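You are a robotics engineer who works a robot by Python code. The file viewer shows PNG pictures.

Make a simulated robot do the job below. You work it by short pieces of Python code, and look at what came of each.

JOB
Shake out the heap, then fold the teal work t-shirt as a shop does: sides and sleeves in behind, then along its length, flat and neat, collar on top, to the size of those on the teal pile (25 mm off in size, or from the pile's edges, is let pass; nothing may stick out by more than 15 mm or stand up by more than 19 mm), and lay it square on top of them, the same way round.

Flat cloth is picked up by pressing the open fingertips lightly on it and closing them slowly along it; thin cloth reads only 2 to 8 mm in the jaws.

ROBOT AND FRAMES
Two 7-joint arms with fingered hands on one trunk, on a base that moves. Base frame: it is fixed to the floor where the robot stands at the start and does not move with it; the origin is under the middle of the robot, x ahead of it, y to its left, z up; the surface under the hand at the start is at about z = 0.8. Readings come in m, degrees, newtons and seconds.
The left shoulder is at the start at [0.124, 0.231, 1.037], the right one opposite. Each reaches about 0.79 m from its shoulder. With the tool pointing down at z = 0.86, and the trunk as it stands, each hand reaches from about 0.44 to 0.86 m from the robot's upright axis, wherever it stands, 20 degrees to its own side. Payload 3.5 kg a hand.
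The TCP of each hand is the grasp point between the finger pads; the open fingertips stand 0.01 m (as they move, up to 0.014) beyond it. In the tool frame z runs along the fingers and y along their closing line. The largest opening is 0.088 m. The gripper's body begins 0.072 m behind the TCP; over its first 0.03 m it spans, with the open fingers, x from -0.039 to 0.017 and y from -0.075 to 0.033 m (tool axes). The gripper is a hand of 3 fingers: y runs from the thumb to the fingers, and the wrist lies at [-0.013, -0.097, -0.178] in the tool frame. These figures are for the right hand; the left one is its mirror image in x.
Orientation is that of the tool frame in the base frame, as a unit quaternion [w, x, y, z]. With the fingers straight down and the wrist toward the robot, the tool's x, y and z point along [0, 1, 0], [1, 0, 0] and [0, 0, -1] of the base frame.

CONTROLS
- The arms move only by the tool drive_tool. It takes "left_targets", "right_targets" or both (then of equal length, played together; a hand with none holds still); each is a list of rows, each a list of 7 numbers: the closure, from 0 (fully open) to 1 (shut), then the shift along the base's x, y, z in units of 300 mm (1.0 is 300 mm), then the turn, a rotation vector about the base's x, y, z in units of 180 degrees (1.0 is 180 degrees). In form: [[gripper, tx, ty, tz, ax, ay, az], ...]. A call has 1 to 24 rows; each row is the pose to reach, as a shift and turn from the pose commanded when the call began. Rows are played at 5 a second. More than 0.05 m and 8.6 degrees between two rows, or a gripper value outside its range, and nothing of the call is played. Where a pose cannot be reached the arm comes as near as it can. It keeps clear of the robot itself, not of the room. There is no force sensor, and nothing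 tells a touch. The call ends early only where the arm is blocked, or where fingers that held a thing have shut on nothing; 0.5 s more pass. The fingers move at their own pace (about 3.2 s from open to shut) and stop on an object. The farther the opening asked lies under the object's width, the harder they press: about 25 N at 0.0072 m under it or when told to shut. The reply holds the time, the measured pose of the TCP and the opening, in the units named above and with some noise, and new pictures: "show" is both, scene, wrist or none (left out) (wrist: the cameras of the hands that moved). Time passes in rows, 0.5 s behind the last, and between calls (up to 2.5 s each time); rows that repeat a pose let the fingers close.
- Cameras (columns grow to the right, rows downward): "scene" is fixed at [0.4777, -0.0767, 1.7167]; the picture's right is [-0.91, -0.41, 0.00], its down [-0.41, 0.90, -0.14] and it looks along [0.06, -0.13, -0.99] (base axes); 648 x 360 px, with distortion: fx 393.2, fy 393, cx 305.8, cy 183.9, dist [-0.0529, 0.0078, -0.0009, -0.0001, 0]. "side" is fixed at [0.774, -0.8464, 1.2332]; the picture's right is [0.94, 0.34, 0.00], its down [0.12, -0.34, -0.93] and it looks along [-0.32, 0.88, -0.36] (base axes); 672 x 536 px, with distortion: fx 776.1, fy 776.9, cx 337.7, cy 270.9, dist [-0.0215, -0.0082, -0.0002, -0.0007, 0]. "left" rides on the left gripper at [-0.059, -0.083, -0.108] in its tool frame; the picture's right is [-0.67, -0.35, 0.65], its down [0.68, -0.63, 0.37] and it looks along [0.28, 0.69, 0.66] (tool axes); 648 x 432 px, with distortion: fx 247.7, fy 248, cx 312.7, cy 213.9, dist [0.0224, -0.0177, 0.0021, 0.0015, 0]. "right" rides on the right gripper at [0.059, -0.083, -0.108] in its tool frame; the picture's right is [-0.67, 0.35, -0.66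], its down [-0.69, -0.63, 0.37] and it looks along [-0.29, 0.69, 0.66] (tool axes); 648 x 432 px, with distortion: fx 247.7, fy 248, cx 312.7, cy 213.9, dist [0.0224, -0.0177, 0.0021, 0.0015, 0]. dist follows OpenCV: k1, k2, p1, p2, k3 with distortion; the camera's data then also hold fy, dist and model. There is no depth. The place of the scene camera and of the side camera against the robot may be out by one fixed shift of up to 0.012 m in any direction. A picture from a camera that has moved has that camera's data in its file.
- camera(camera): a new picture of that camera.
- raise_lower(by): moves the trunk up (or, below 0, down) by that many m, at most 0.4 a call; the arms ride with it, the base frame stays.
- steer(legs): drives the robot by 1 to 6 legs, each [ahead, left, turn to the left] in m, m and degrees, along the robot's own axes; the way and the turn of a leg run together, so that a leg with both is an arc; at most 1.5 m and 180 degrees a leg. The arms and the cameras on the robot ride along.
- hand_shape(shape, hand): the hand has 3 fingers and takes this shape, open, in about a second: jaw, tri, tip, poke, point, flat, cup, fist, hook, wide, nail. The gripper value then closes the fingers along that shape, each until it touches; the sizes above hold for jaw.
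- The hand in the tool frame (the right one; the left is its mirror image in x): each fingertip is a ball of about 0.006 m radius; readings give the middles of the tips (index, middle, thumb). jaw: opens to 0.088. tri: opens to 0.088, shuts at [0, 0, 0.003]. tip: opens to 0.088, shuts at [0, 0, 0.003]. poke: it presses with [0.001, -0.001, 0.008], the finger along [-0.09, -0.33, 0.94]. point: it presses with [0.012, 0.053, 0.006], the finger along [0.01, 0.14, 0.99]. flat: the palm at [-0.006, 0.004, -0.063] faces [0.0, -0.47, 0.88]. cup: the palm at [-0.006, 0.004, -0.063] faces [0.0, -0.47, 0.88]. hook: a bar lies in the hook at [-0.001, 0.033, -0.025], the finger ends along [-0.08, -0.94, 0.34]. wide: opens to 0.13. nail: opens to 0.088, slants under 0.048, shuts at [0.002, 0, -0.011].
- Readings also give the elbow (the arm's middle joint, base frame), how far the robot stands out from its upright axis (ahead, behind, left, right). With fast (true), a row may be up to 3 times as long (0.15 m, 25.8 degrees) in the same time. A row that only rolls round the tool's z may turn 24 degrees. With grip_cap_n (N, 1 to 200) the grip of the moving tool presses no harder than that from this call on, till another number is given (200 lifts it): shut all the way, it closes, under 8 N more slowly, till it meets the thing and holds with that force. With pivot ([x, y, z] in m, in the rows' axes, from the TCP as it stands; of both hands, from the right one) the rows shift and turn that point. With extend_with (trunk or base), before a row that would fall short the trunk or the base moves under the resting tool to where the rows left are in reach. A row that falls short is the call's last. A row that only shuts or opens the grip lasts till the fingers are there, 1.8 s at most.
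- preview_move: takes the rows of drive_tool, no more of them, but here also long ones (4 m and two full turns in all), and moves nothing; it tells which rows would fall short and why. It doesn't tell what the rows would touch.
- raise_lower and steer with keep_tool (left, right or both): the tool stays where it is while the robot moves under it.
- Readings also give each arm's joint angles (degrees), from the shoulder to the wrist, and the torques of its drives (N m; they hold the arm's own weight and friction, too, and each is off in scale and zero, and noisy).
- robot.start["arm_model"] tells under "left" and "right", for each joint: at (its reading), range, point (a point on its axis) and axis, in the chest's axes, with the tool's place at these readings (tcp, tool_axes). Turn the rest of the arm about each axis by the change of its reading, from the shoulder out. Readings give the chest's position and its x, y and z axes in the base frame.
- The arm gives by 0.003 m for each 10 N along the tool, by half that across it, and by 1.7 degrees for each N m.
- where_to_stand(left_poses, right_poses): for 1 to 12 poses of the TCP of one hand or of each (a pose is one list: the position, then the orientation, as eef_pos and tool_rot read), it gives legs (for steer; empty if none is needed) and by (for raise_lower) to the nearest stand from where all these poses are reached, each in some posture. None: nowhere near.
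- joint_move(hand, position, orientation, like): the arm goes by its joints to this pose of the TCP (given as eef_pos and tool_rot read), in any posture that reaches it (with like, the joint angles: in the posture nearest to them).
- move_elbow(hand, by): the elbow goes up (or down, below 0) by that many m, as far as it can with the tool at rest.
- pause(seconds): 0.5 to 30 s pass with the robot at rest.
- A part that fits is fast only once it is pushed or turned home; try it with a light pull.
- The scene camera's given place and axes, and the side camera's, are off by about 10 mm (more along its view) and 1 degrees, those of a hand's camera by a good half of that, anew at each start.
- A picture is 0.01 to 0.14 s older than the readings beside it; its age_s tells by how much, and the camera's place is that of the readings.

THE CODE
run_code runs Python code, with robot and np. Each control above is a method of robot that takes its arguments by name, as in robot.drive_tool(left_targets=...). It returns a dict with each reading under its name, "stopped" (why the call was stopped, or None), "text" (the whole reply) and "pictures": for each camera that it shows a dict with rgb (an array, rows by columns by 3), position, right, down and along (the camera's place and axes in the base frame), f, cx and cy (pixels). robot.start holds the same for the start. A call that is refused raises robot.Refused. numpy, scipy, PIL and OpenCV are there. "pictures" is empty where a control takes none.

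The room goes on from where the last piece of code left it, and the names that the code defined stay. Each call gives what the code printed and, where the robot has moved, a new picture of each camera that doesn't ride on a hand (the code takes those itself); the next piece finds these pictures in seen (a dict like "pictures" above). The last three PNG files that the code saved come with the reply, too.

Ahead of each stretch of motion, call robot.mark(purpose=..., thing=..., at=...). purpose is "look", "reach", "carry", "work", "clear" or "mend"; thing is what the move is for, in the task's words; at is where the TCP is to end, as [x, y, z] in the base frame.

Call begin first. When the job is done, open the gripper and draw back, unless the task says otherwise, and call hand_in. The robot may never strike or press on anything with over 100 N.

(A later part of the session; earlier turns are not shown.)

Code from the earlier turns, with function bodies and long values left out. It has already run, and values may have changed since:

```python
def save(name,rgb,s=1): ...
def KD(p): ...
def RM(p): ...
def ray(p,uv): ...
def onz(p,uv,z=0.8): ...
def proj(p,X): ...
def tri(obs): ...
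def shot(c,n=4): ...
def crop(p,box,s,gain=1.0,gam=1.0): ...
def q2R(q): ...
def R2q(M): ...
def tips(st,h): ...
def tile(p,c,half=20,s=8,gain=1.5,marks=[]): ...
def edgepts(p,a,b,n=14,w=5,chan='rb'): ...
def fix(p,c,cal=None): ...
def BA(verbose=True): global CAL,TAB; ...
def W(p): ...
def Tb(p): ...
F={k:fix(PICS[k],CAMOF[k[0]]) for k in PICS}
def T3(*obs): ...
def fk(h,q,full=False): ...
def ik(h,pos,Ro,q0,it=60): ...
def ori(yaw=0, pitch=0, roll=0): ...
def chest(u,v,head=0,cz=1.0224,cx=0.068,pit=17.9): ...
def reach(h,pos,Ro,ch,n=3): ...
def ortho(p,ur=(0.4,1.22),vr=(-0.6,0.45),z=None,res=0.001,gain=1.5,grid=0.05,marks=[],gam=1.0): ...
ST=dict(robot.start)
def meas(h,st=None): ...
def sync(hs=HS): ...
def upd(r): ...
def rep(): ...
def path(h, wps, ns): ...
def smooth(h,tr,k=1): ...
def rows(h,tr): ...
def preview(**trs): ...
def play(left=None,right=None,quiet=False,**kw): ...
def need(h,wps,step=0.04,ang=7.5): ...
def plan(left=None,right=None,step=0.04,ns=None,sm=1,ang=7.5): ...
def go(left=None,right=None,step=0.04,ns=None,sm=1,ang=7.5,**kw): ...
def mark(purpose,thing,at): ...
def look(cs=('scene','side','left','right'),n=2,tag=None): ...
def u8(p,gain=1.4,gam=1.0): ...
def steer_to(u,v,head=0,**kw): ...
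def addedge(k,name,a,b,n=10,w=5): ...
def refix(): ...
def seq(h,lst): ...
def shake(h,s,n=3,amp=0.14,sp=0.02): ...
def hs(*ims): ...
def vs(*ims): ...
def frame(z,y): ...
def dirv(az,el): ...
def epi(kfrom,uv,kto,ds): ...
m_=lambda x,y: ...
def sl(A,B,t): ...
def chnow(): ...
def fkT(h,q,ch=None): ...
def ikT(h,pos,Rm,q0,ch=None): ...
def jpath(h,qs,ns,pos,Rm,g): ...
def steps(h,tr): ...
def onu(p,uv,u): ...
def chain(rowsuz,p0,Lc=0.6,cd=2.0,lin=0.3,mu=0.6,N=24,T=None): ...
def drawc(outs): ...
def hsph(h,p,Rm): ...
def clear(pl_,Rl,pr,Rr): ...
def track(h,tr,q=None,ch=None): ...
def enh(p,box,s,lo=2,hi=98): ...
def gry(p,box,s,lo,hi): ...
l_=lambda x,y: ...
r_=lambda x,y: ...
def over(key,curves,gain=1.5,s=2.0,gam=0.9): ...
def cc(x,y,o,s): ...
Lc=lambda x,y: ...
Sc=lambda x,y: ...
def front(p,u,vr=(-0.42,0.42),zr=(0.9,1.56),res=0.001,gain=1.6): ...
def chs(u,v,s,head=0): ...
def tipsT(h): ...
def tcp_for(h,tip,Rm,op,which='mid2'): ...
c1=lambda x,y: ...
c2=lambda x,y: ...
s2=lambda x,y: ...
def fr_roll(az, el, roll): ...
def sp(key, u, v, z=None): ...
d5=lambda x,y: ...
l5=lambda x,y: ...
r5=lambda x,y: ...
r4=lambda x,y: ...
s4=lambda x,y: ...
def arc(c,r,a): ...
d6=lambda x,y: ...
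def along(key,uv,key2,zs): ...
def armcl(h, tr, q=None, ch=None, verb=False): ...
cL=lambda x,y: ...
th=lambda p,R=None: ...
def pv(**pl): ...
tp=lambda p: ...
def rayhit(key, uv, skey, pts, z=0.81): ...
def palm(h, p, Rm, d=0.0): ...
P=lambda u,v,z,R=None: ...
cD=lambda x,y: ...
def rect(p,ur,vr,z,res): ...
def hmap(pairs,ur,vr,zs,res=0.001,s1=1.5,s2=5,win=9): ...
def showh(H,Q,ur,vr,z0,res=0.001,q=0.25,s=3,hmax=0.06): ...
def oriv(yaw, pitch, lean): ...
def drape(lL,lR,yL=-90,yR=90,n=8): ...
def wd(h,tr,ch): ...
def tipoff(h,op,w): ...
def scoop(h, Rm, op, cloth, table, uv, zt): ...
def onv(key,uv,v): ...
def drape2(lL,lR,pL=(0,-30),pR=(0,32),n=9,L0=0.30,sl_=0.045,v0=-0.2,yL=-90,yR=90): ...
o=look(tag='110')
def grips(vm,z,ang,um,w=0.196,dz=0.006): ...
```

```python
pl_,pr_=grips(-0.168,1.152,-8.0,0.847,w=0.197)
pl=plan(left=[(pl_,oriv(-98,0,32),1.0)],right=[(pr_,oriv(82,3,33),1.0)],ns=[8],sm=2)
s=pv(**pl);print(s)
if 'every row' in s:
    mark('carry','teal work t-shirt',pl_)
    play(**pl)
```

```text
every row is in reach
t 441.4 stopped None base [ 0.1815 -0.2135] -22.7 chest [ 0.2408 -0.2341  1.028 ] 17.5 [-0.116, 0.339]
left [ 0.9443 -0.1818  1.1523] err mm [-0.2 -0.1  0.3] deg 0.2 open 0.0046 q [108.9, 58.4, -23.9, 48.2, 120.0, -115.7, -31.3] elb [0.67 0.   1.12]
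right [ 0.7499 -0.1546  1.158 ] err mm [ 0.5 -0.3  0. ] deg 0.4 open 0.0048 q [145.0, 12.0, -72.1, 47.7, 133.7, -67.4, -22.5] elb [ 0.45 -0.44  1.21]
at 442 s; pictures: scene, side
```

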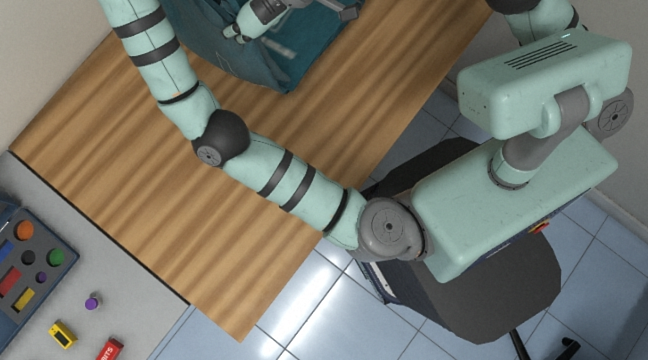

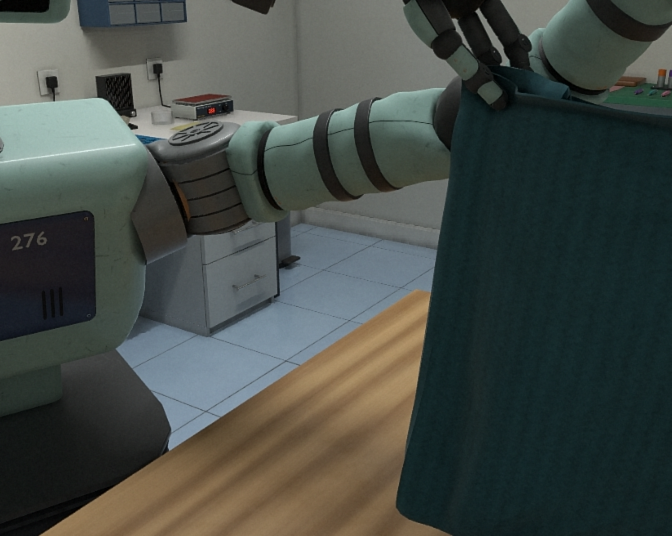

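```python
o=look(tag='111')
save('a.png',hs(ortho(F['R111'],(0.65,1.05),(-0.4,-0.1),z=0.85,res=0.0005,gain=1.8),ortho(F['S111'],(0.65,1.05),(-0.4,-0.1),z=0.85,res=0.0005,gain=2)))
save('b.png',vs(hs(u8(o['scene']),u8(o['side'],2)),hs(u8(o['left']),u8(o['right']))))
```

```text
at 442 s; pictures: a.png, b.png
```

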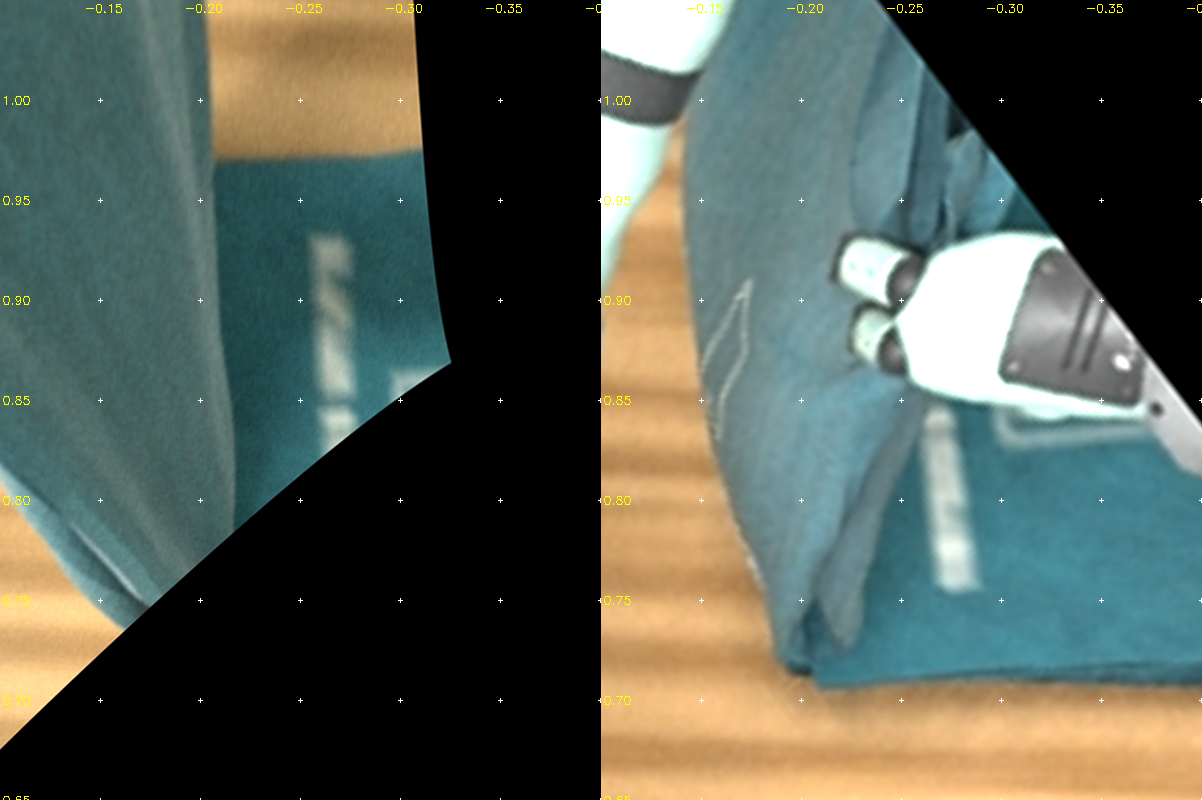

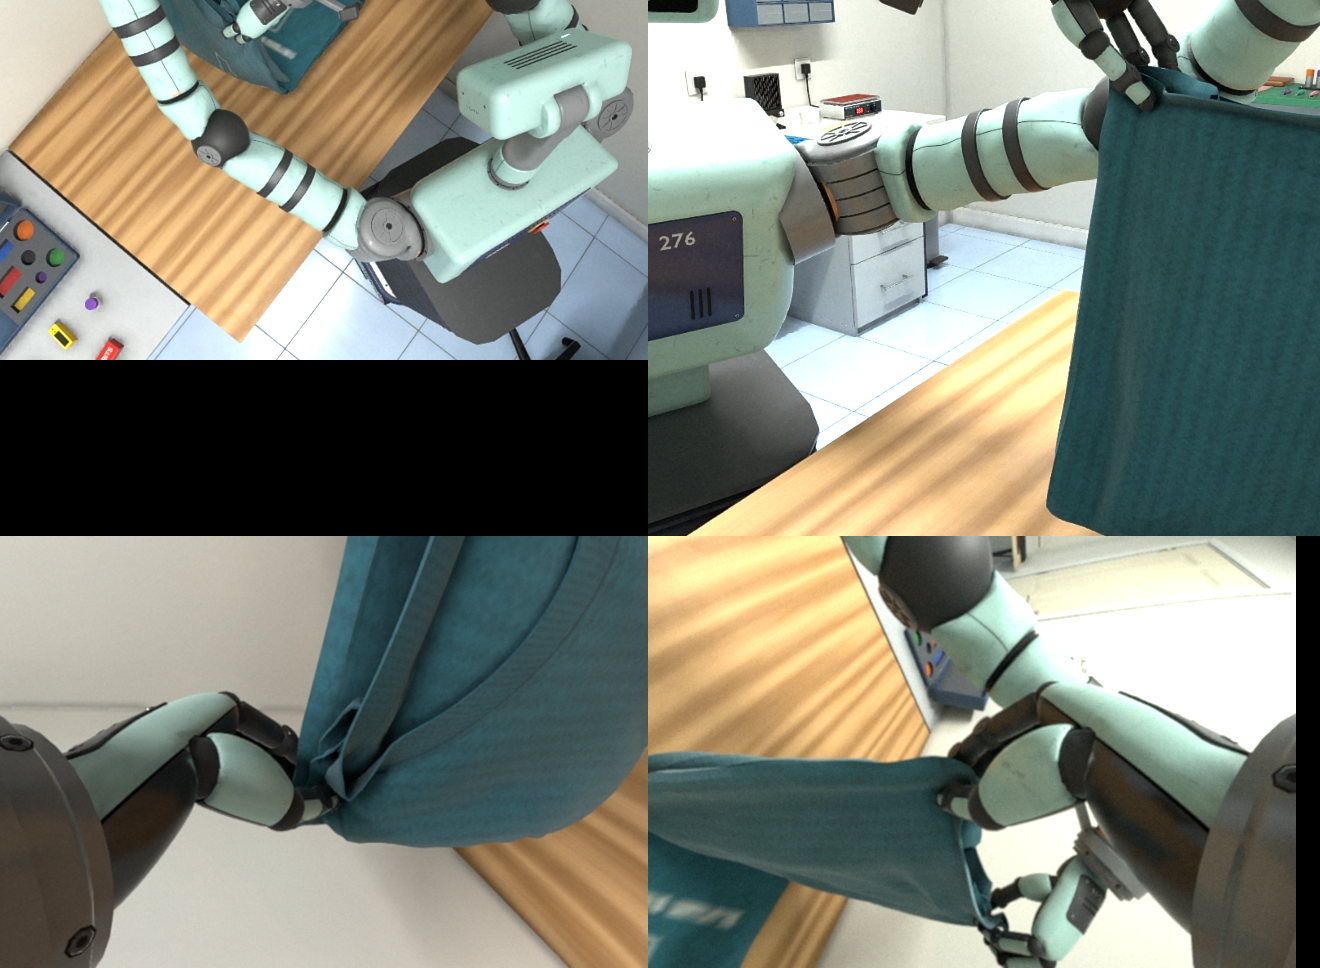

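```python
print(T3(('D111',(400,511)),sp('S111',0.727,-0.222,0.85)))
print([Tb(onz(F['D111'],np.array([uv]),z)[0]).round(3) for uv in [(400,511),(420,524),(450,534)] for z in (0.85,0.86)])
# lay-down stations: (mid v, z, line angle, mid u, pitch fraction)
STN=[(-0.172,1.128,-8,0.844,0.02),(-0.205,1.108,-6.5,0.845,0.12),(-0.250,1.090,-4,0.846,0.25),(-0.300,1.066,-1.5,0.848,0.38),(-0.345,1.038,0.5,0.85,0.5)]
def stn(S,lL,lR,pL=-30,pR=32,w=0.197):
    L=[];R=[]
    for (vm,z,ang,um,f),a,b in zip(S,lL,lR):
        p1,p2=grips(vm,z,ang,um,w=w,dz=0.006*(z-0.84)/0.3)
        L.append((p1,oriv(-90+ang,pL*f,a),1.0));R.append((p2,oriv(90+ang,3+(pR-3)*f,b),1.0))
    return L,R
L,R=stn(STN,[32,32,32,33,34],[33,32,30,29,28])
for a in STN: print(np.hypot(a[0]+0.203,a[1]-0.835).round(3),end=' ')
print(np.round(wd('left',L,chnow()),3),np.round(wd('right',R,chnow()),3))
pl=plan(left=L,right=R,ns=[2,3,3,3,3],sm=1);print(pv(**pl))
```

```text
(array([ 0.7243, -0.2188,  0.8602]), [[-0.3, 0.1], [-0.1, -0.0]])
[array([ 0.718, -0.207,  0.85 ]), array([ 0.724, -0.218,  0.86 ]), array([ 0.738, -0.212,  0.85 ]), array([ 0.744, -0.223,  0.86 ]), array([ 0.762, -0.21 ,  0.85 ]), array([ 0.767, -0.221,  0.86 ])]
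0.295 0.273 0.259 0.251 0.248 [0.547 0.543 0.545 0.552 0.563] [0.55  0.527 0.509 0.496 0.492]
every row is in reach
at 442 s; pictures: scene, side
```

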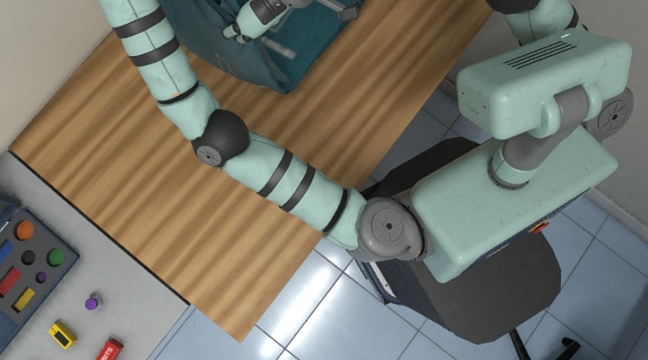

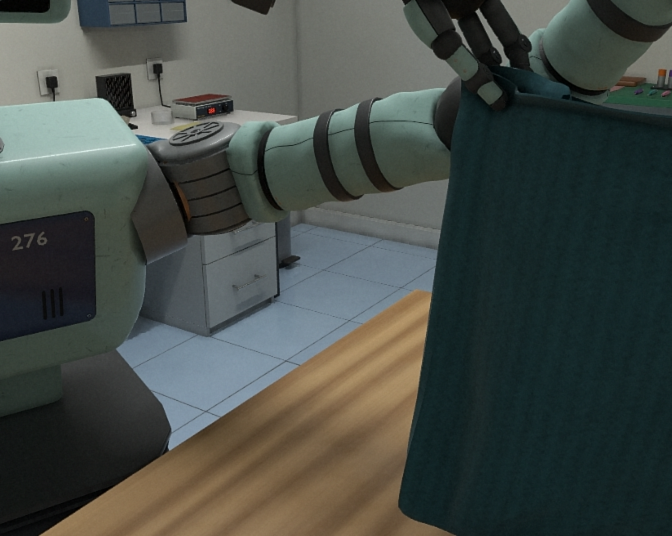

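```python
def stn(S,lL,lR,pL=-30,pR=32,w=0.197):
    L=[];R=[]
    for (vm,z,ang,um,f),a,b in zip(S,lL,lR):
        p1,p2=grips(vm,z,ang,um,w=w,dz=0.0)
        L.append((p1,oriv(-90+ang,pL*f,a),1.0));R.append((p2,oriv(90+ang,3+(pR-3)*f,b),1.0))
    return L,R
STN=[(-0.168,1.126,-8,0.844,0.02),(-0.205,1.120,-6.5,0.845,0.12),(-0.250,1.110,-4,0.846,0.25),(-0.300,1.090,-1.5,0.847,0.42)]
L,R=stn(STN,[32,32,32,33],[33,32,30,29])
pl=plan(left=L,right=R,ns=[3,3,3,4],sm=1);s=pv(**pl);print(s)
if 'every row' in s:
    mark('carry','teal work t-shirt',L[-1][0])
    play(**pl)
    o=look(tag='112')
    save('a.png',hs(ortho(F['R112'],(0.65,1.05),(-0.42,-0.12),z=0.84,res=0.0005,gain=1.8),ortho(F['S112'],(0.65,1.05),(-0.42,-0.12),z=0.84,res=0.0005,gain=2)))
    save('b.png',vs(hs(u8(o['scene']),u8(o['side'],2)),hs(u8(o['left']),u8(o['right']))))
```

```text
every row is in reach
t 445.5 stopped None base [ 0.1815 -0.2135] -22.7 chest [ 0.2411 -0.2352  1.0275] 17.6 [-0.116, 0.339]
left [ 0.9453 -0.3028  1.0907] err mm [-0.1 -0.3  0.7] deg 0.2 open 0.0046 q [110.9, 43.4, -34.9, 48.4, 100.7, -107.1, -24.2] elb [ 0.68 -0.08  1.11]
right [ 0.7482 -0.2976  1.09  ] err mm [-0.3 -0.2  0. ] deg 0.3 open 0.0048 q [121.0, 37.5, -65.0, 76.7, 136.2, -58.2, -35.9] elb [ 0.46 -0.61  1.14]
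at 446 s; pictures: scene, side, a.png, b.png
```

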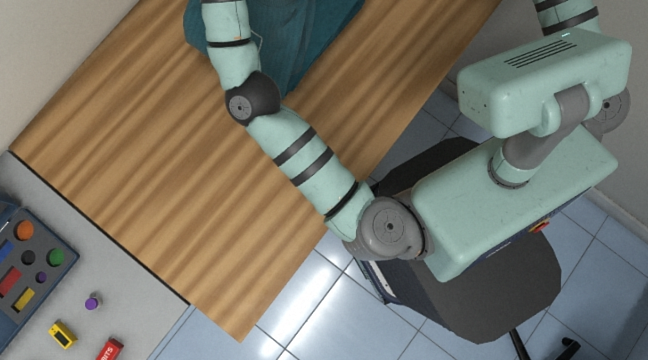

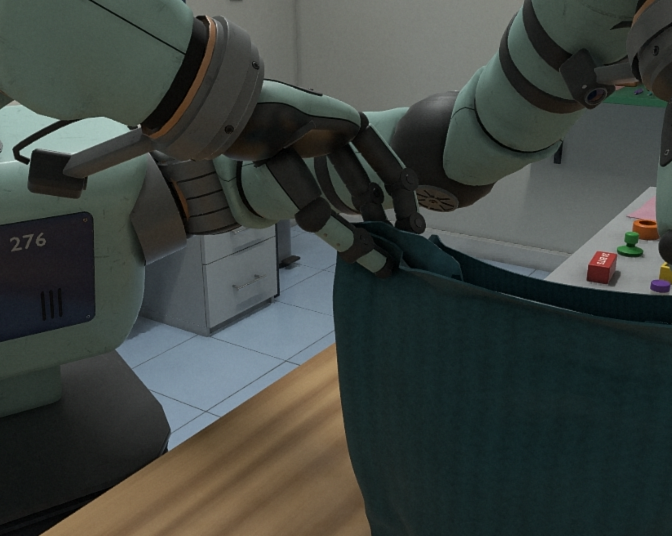

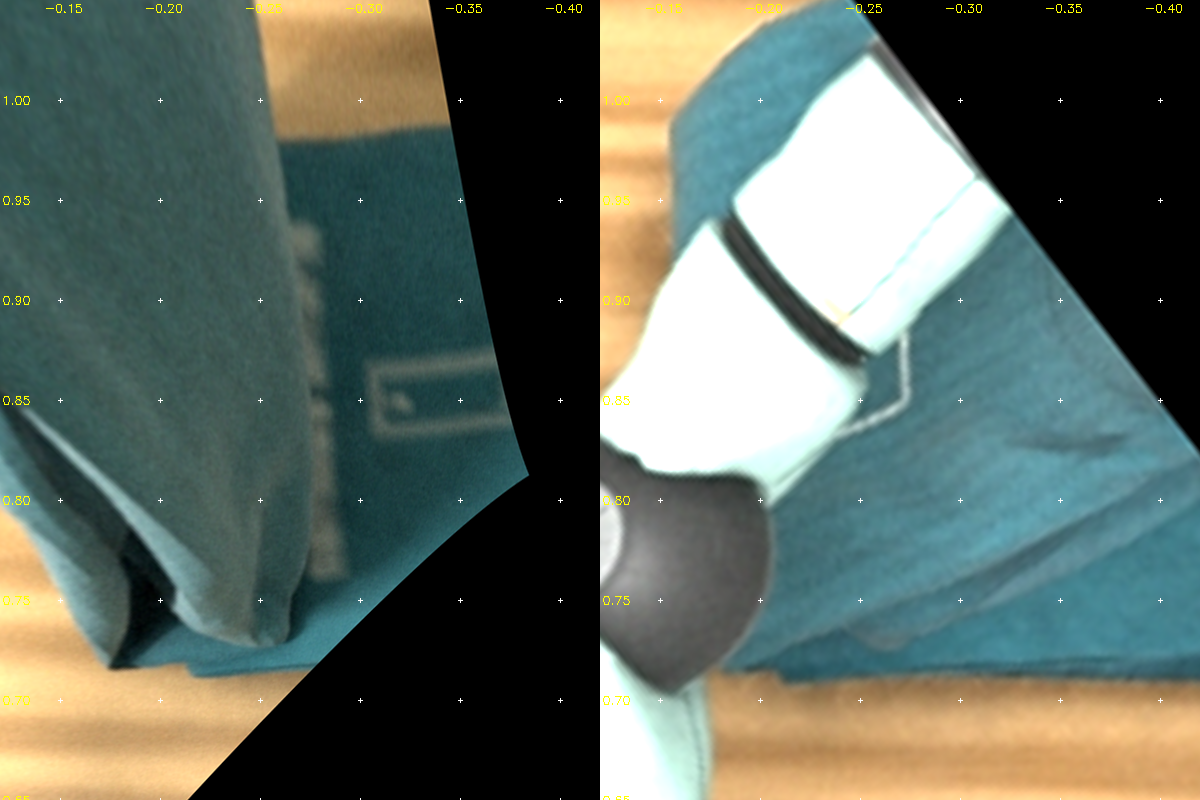

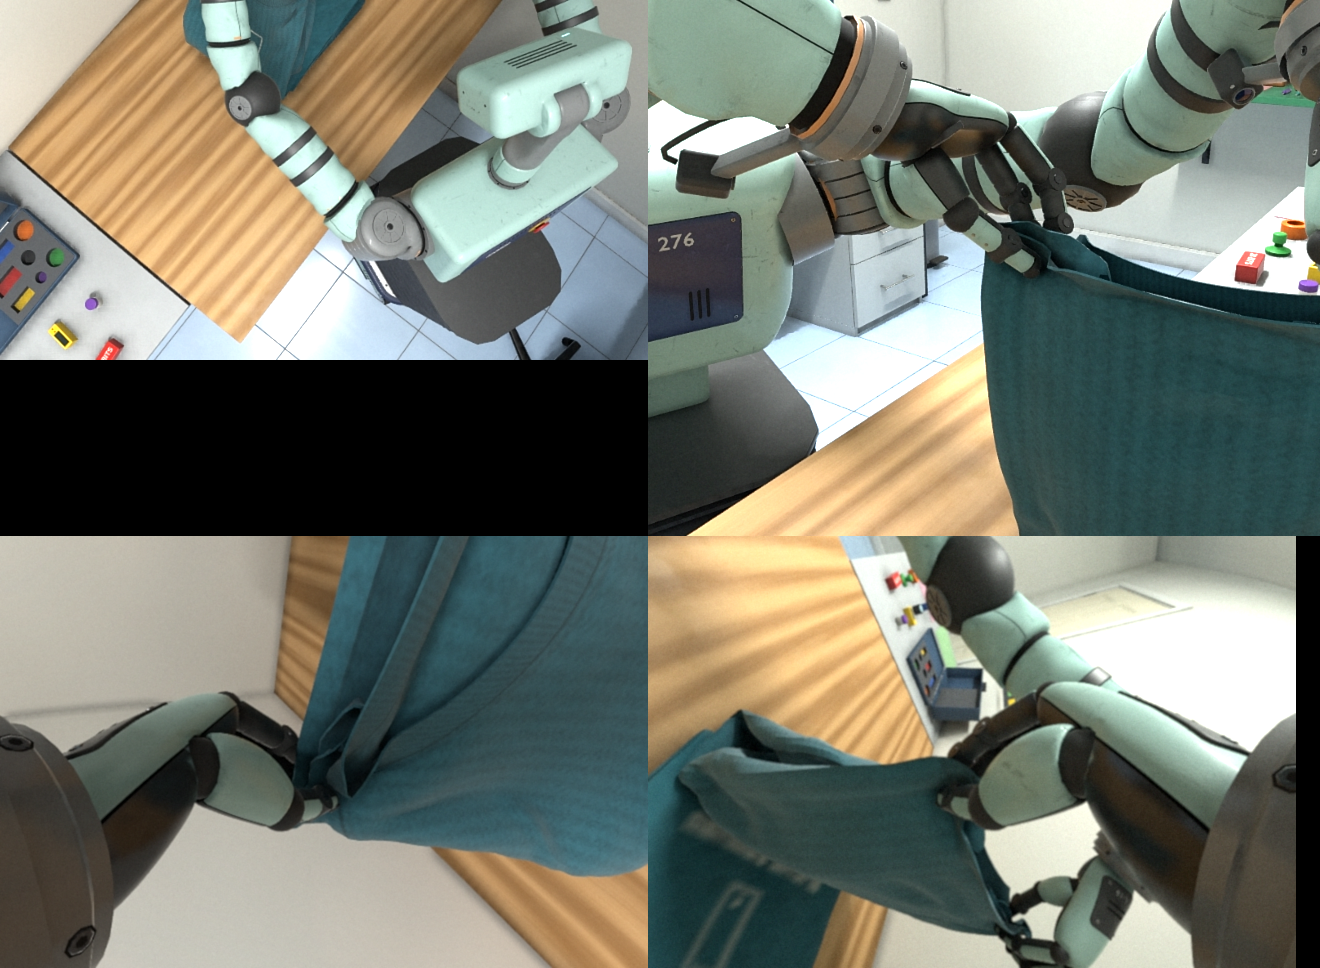

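```python
save('a.png',crop(o['right'],(0,130,380,432),3.2,2.0,0.8))
save('b.png',crop(o['scene'],(170,0,390,120),5,2.4,0.8))
save('c.png',crop(o['left'],(280,0,648,400),2.5,1.8,0.85))
print(Tb(np.array(o['right']['position'])),Tb(np.array(o['left']['position'])))
```

```text
[ 0.6517 -0.3863  1.1352] [ 0.8418 -0.2324  1.1687]
at 446 s; pictures: a.png, b.png, c.png
```

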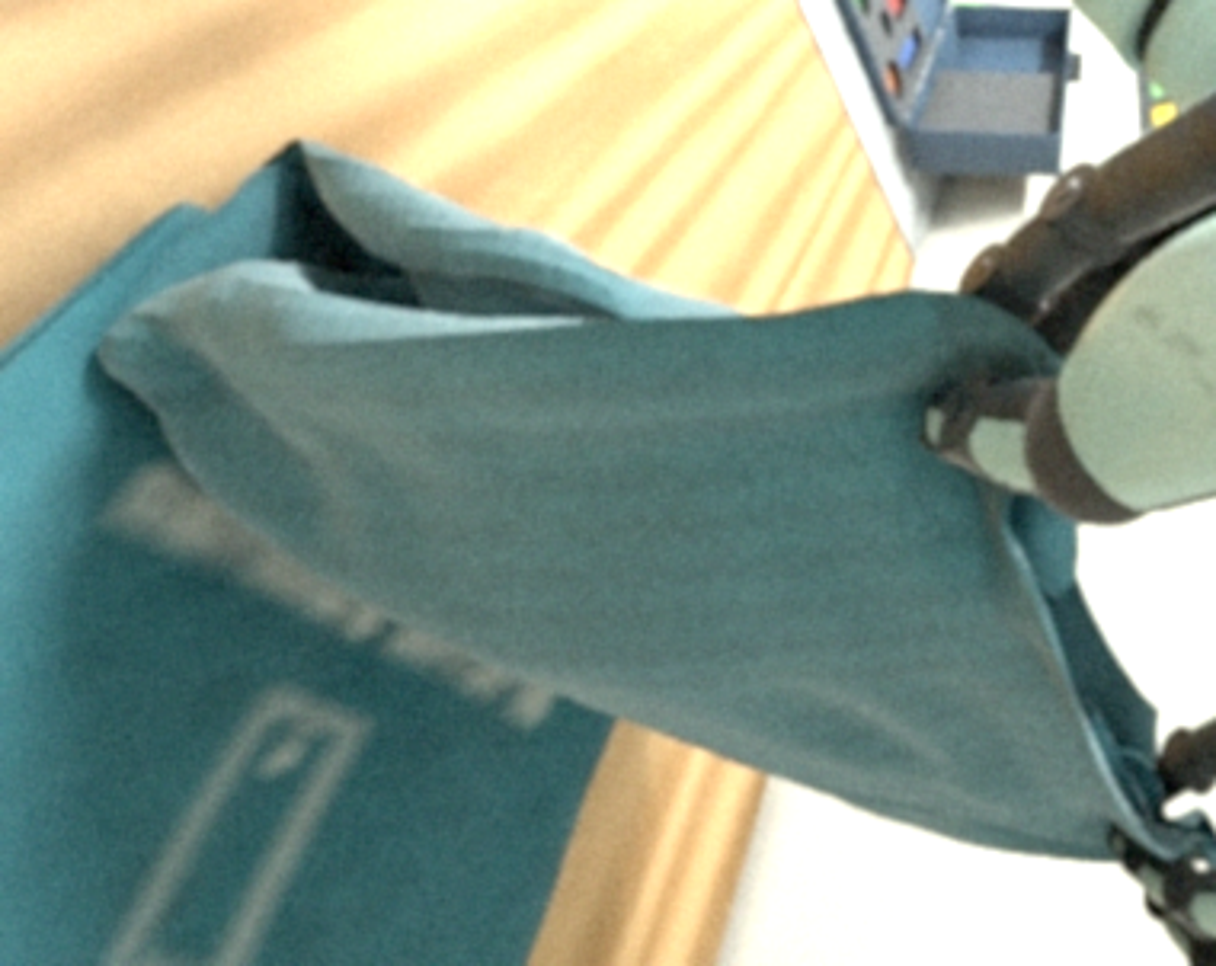

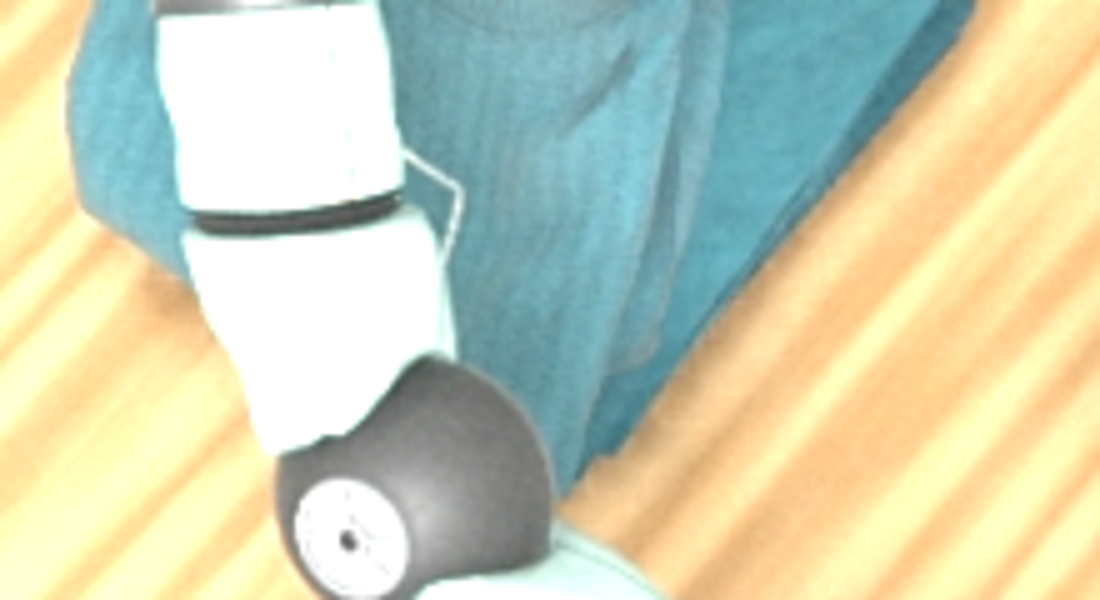

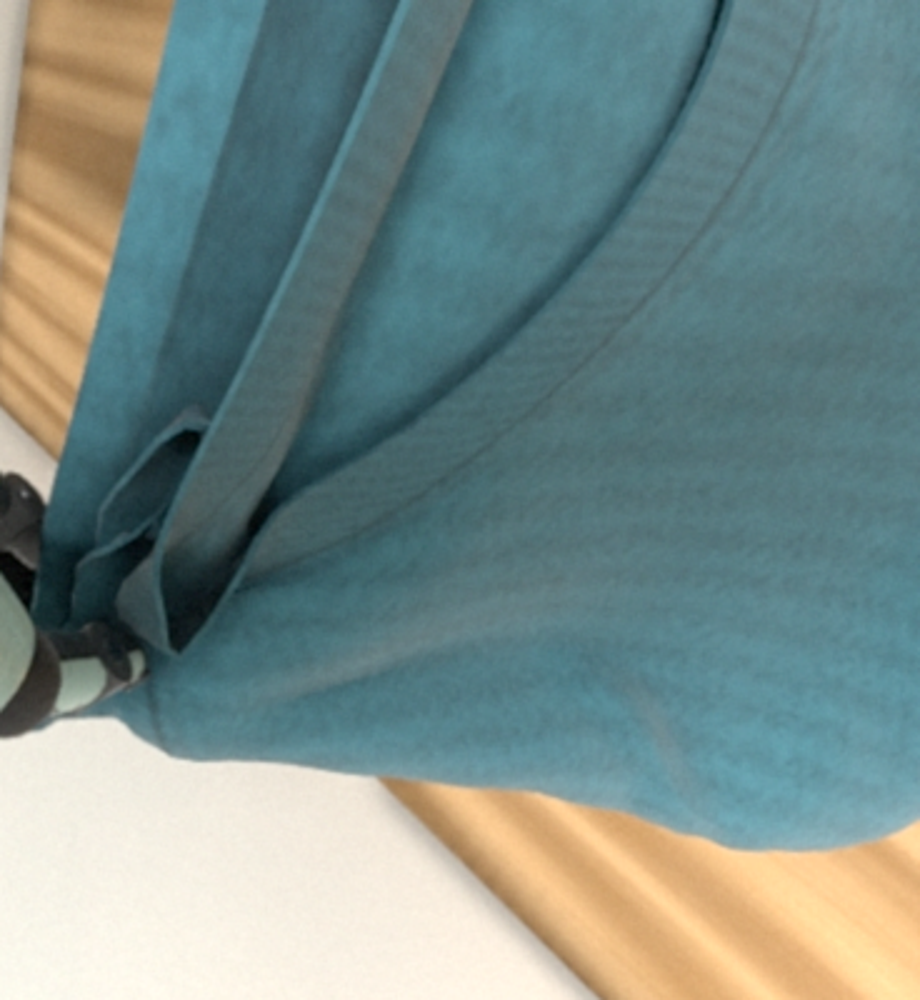

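```python
STN=[(-0.245,1.114,-4,0.846,0.25),(-0.195,1.134,-6,0.845,0.1),(-0.152,1.147,-7,0.844,0.02)]
L,R=stn(STN,[32,32,32],[31,33,34])
print(np.round(wd('left',L,chnow()),3),np.round(wd('right',R,chnow()),3))
pl=plan(left=L,right=R,ns=[3,3,4],sm=1);s=pv(**pl);print(s)
if 'every row' in s:
    mark('mend','teal work t-shirt',L[-1][0])
    play(**pl)
```

```text
[0.554 0.552 0.554] [0.515 0.538 0.562]
every row is in reach
t 449.3 stopped None base [ 0.1815 -0.2135] -22.7 chest [ 0.2411 -0.2341  1.0277] 17.5 [-0.116, 0.339]
left [ 0.9415 -0.1642  1.1468] err mm [-0.2 -0.1 -0.2] deg 0.2 open 0.0046 q [106.0, 60.9, -22.4, 52.3, 121.0, -116.8, -29.6] elb [0.67 0.02 1.11]
right [ 0.7465 -0.1401  1.1462] err mm [ 0.2 -0.1 -0.8] deg 0.3 open 0.0035 q [147.2, 12.5, -79.0, 50.8, 138.1, -60.1, -25.2] elb [ 0.45 -0.44  1.22]
at 449 s; pictures: scene, side
```

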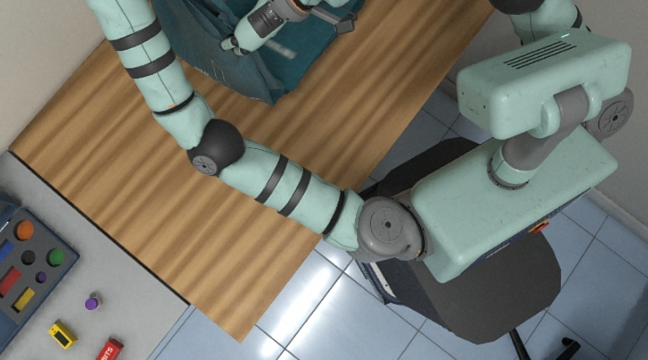

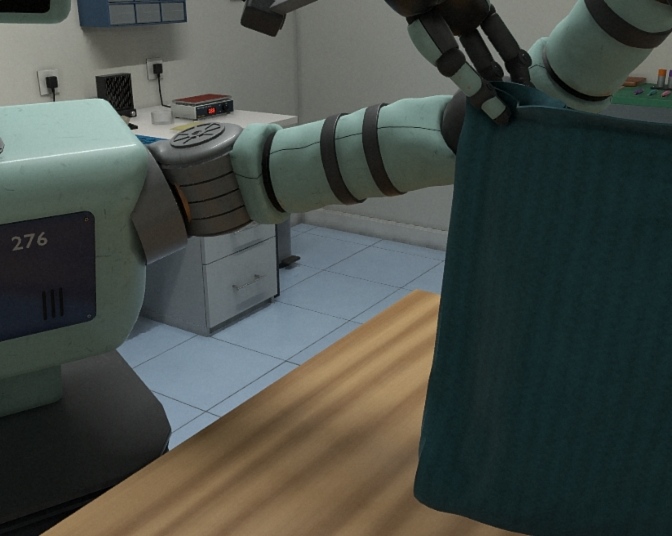

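```python
o=look(tag='113')
save('a.png',hs(ortho(F['R113'],(0.65,1.05),(-0.4,-0.1),z=0.845,res=0.0005,gain=1.8),ortho(F['S113'],(0.65,1.05),(-0.4,-0.1),z=0.845,res=0.0005,gain=2)))
save('b.png',vs(hs(u8(o['scene']),u8(o['side'],2)),hs(u8(o['left']),u8(o['right']))))
```

```text
at 451 s; pictures: a.png, b.png
```

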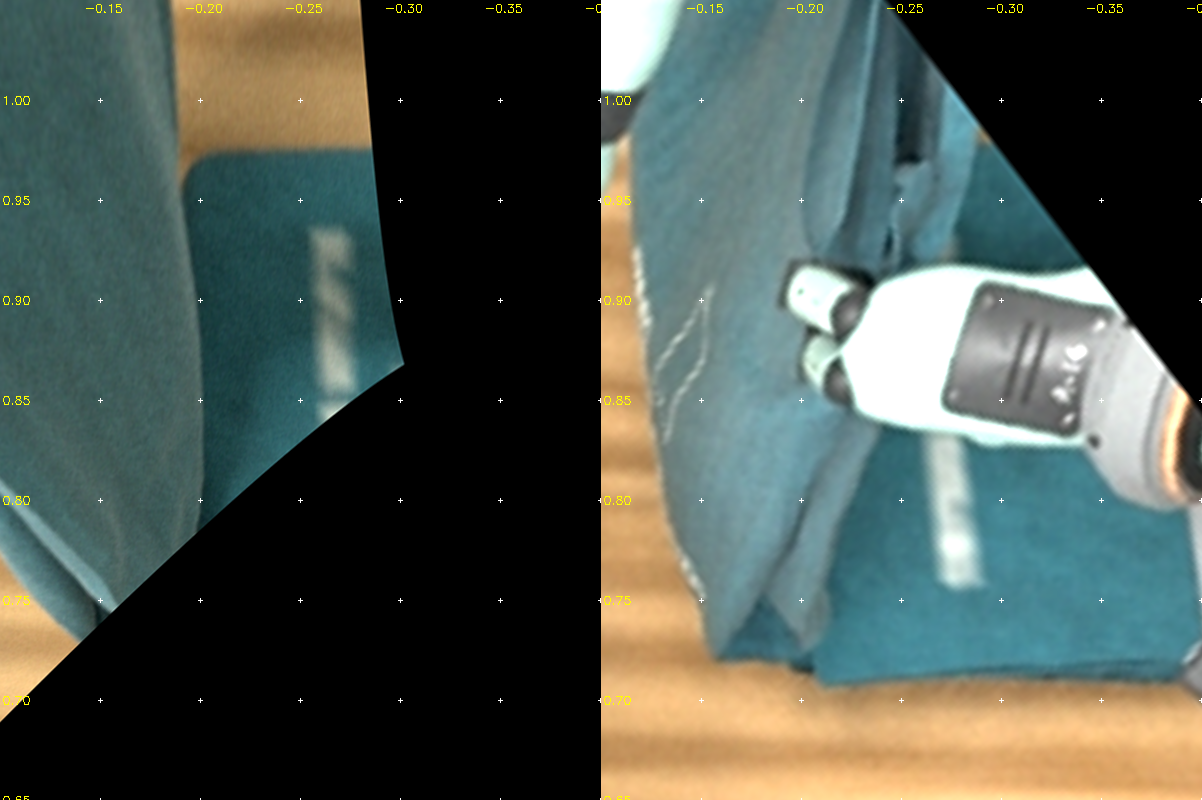

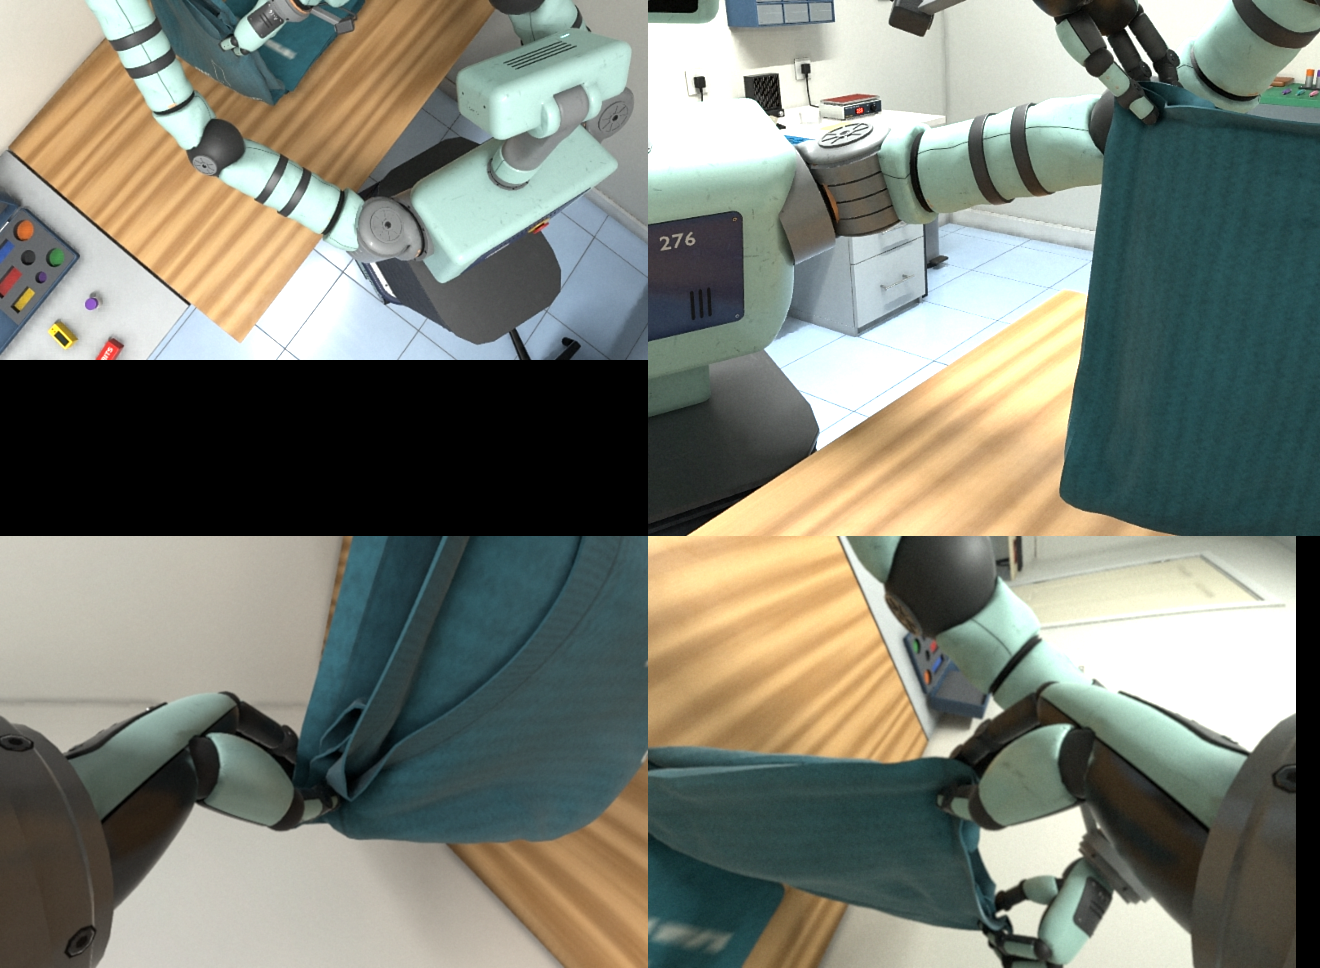

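```python
save('a.png',hs(crop(F['D111'],(430,20,630,170),4,3,0.8),crop(F['D113'],(430,30,630,180),4,3,0.8)))
save('b.png',hs(crop(F['R111'],(220,170,420,420),3.4,2.2,0.8),crop(F['R113'],(220,170,420,420),3.4,2.2,0.8)))
save('c.png',hs(crop(F['S111'],(170,0,310,110),5,2.4,0.8),crop(F['S113'],(170,0,310,110),5,2.4,0.8)))
print(ST['right_opening'],ST['right_fingertips'],ST['left_fingertips'])
print(T3(('D113',(416,497)),sp('S113',0.726,-0.205,0.845)))
```

```text
0.0035 [[0.0055, 0.0074, 0.0036], [-0.0099, 0.008, 0.0031], [-0.0014, -0.0053, 0.0021]] [[-0.0058, 0.0076, 0.0031], [0.0089, 0.0079, 0.0036], [-0.0017, -0.0062, 0.0013]]
(array([ 0.7242, -0.1993,  0.8602]), [[-3.8, 0.3], [-1.3, -0.2]])
at 451 s; pictures: a.png, b.png, c.png
```

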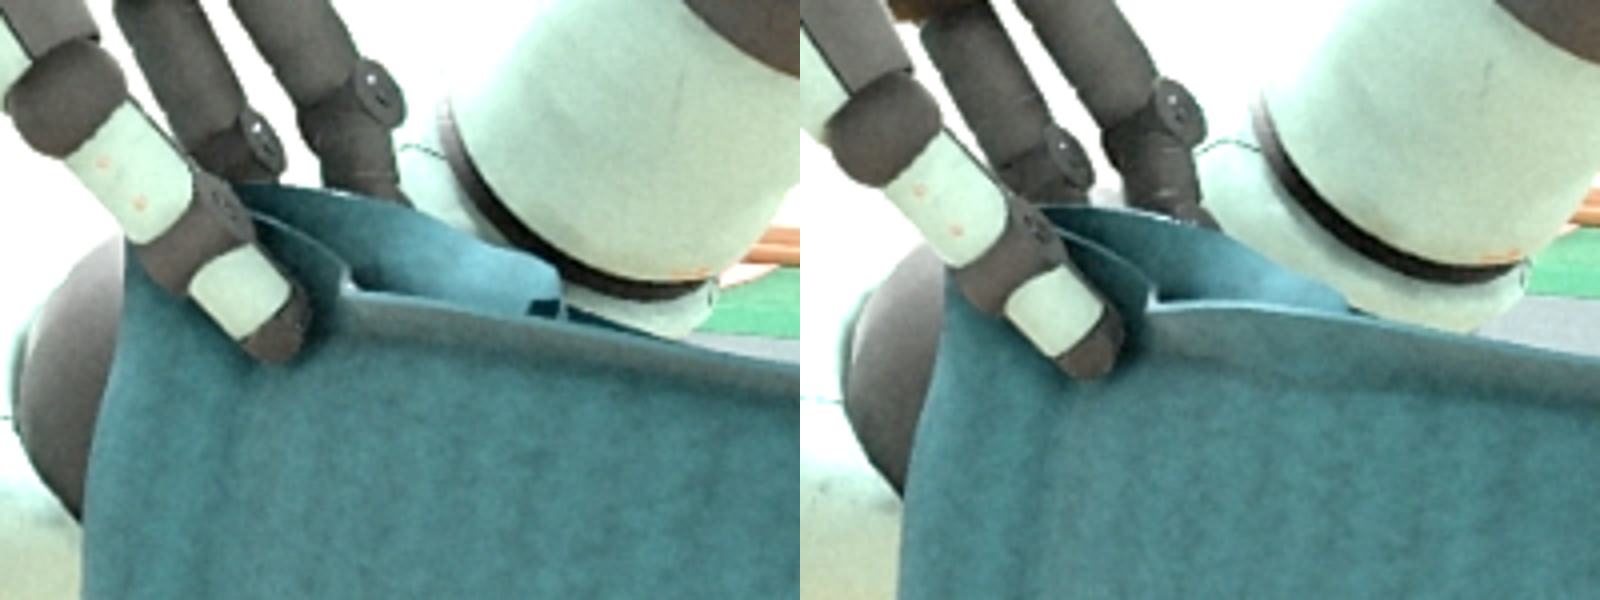

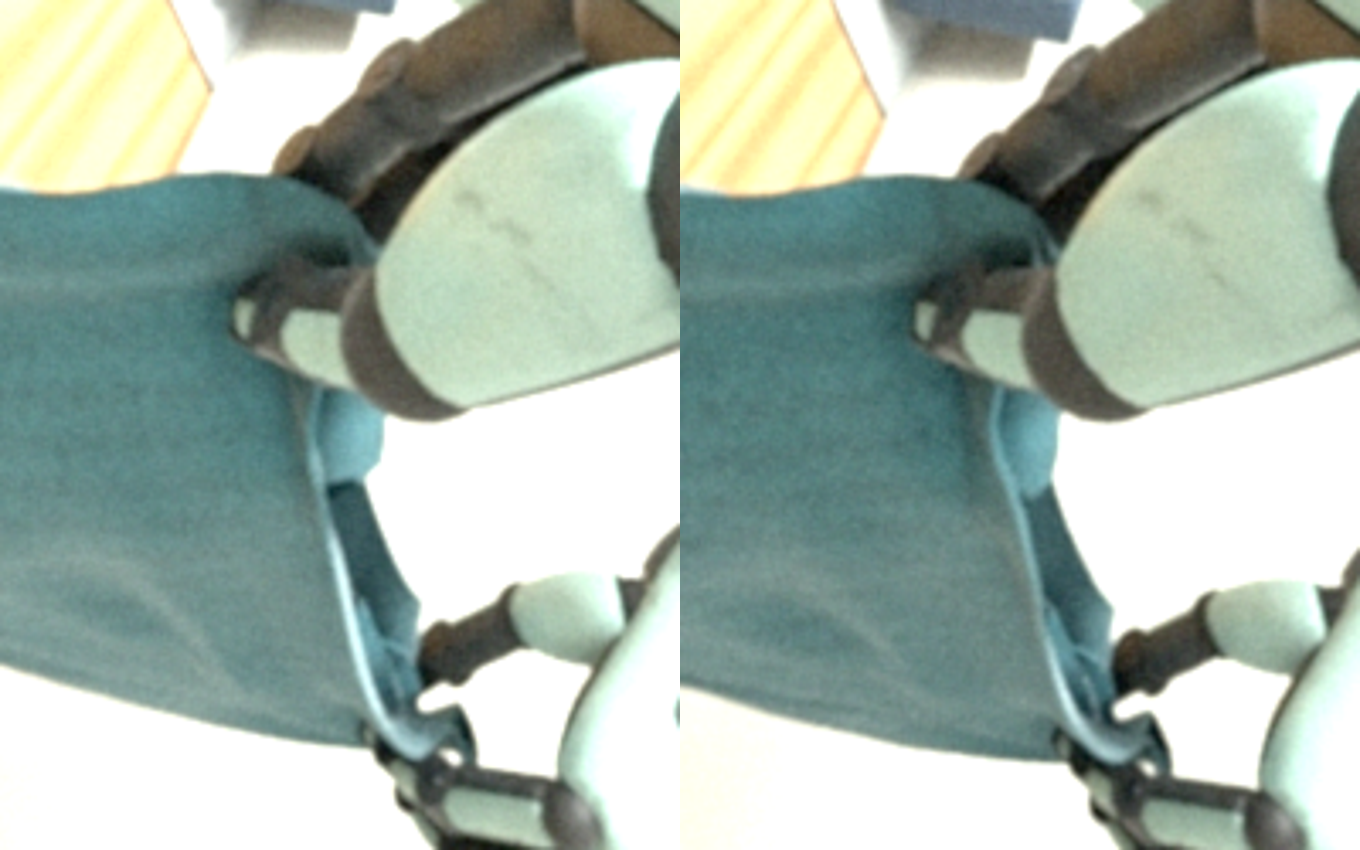

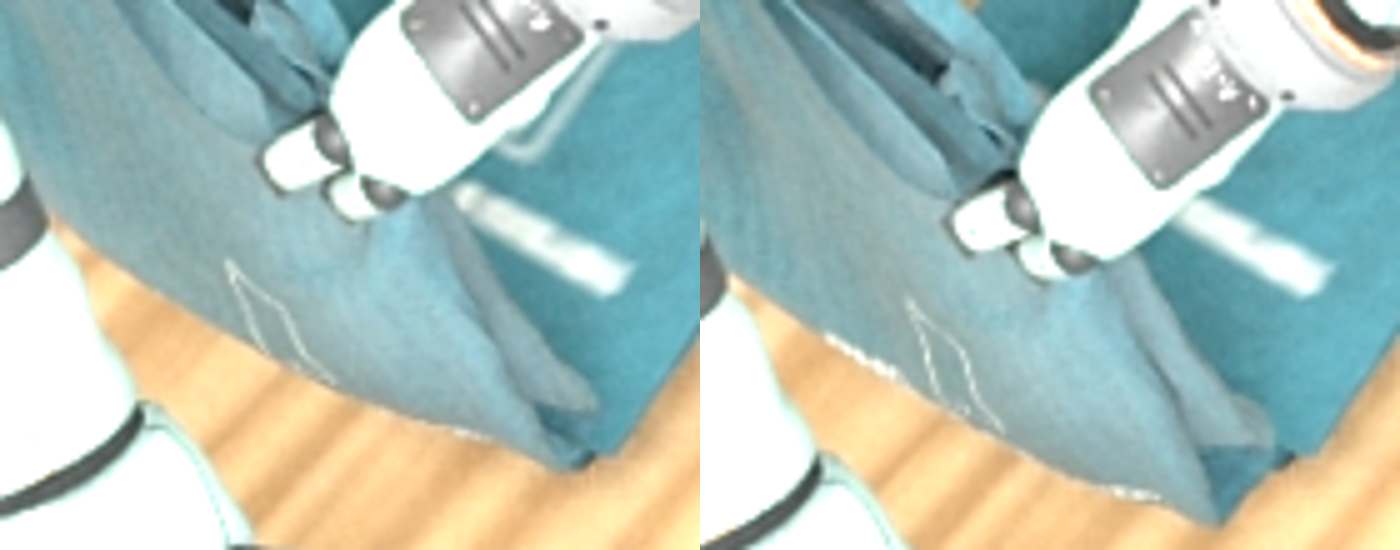

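```python
STN=[(-0.164,1.136,-7,0.844,0.02),(-0.174,1.113,-6.5,0.844,0.06),(-0.21,1.103,-5,0.845,0.15),(-0.26,1.088,-3,0.846,0.3),(-0.315,1.058,-0.5,0.848,0.48)]
L,R=stn(STN,[32,32,32,32,33],[33,32,31,30,29])
print(np.round(wd('left',L,chnow()),3),np.round(wd('right',R,chnow()),3))
pl=plan(left=L,right=R,ns=[2,3,3,3,4],sm=1);s=pv(**pl);print(s)
if 'every row' in s:
    mark('carry','teal work t-shirt',L[-1][0])
    play(**pl)
    o=look(tag='114')
    save('a.png',hs(ortho(F['R114'],(0.65,1.05),(-0.42,-0.12),z=0.84,res=0.0005,gain=1.8),ortho(F['S114'],(0.65,1.05),(-0.42,-0.12),z=0.84,res=0.0005,gain=2)))
    save('b.png',crop(o['right'],(0,100,420,432),2.8,2.0,0.8))
```

```text
[0.549 0.539 0.54  0.547 0.558] [0.554 0.54  0.522 0.503 0.49 ]
every row is in reach
t 454.1 stopped None base [ 0.1815 -0.2135] -22.7 chest [ 0.2413 -0.2353  1.0273] 17.6 [-0.116, 0.339]
left [ 0.9459 -0.3169  1.0583] err mm [-0.6 -1.1  0.3] deg 0.2 open 0.0046 q [107.7, 41.6, -35.4, 50.9, 97.2, -105.2, -22.9] elb [ 0.68 -0.09  1.09]
right [ 0.7494 -0.3148  1.0582] err mm [-0.1 -0.7  0.2] deg 0.2 open 0.0035 q [119.0, 41.2, -70.3, 80.2, 141.4, -51.5, -45.0] elb [ 0.45 -0.63  1.13]
at 455 s; pictures: scene, side, a.png, b.png
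```

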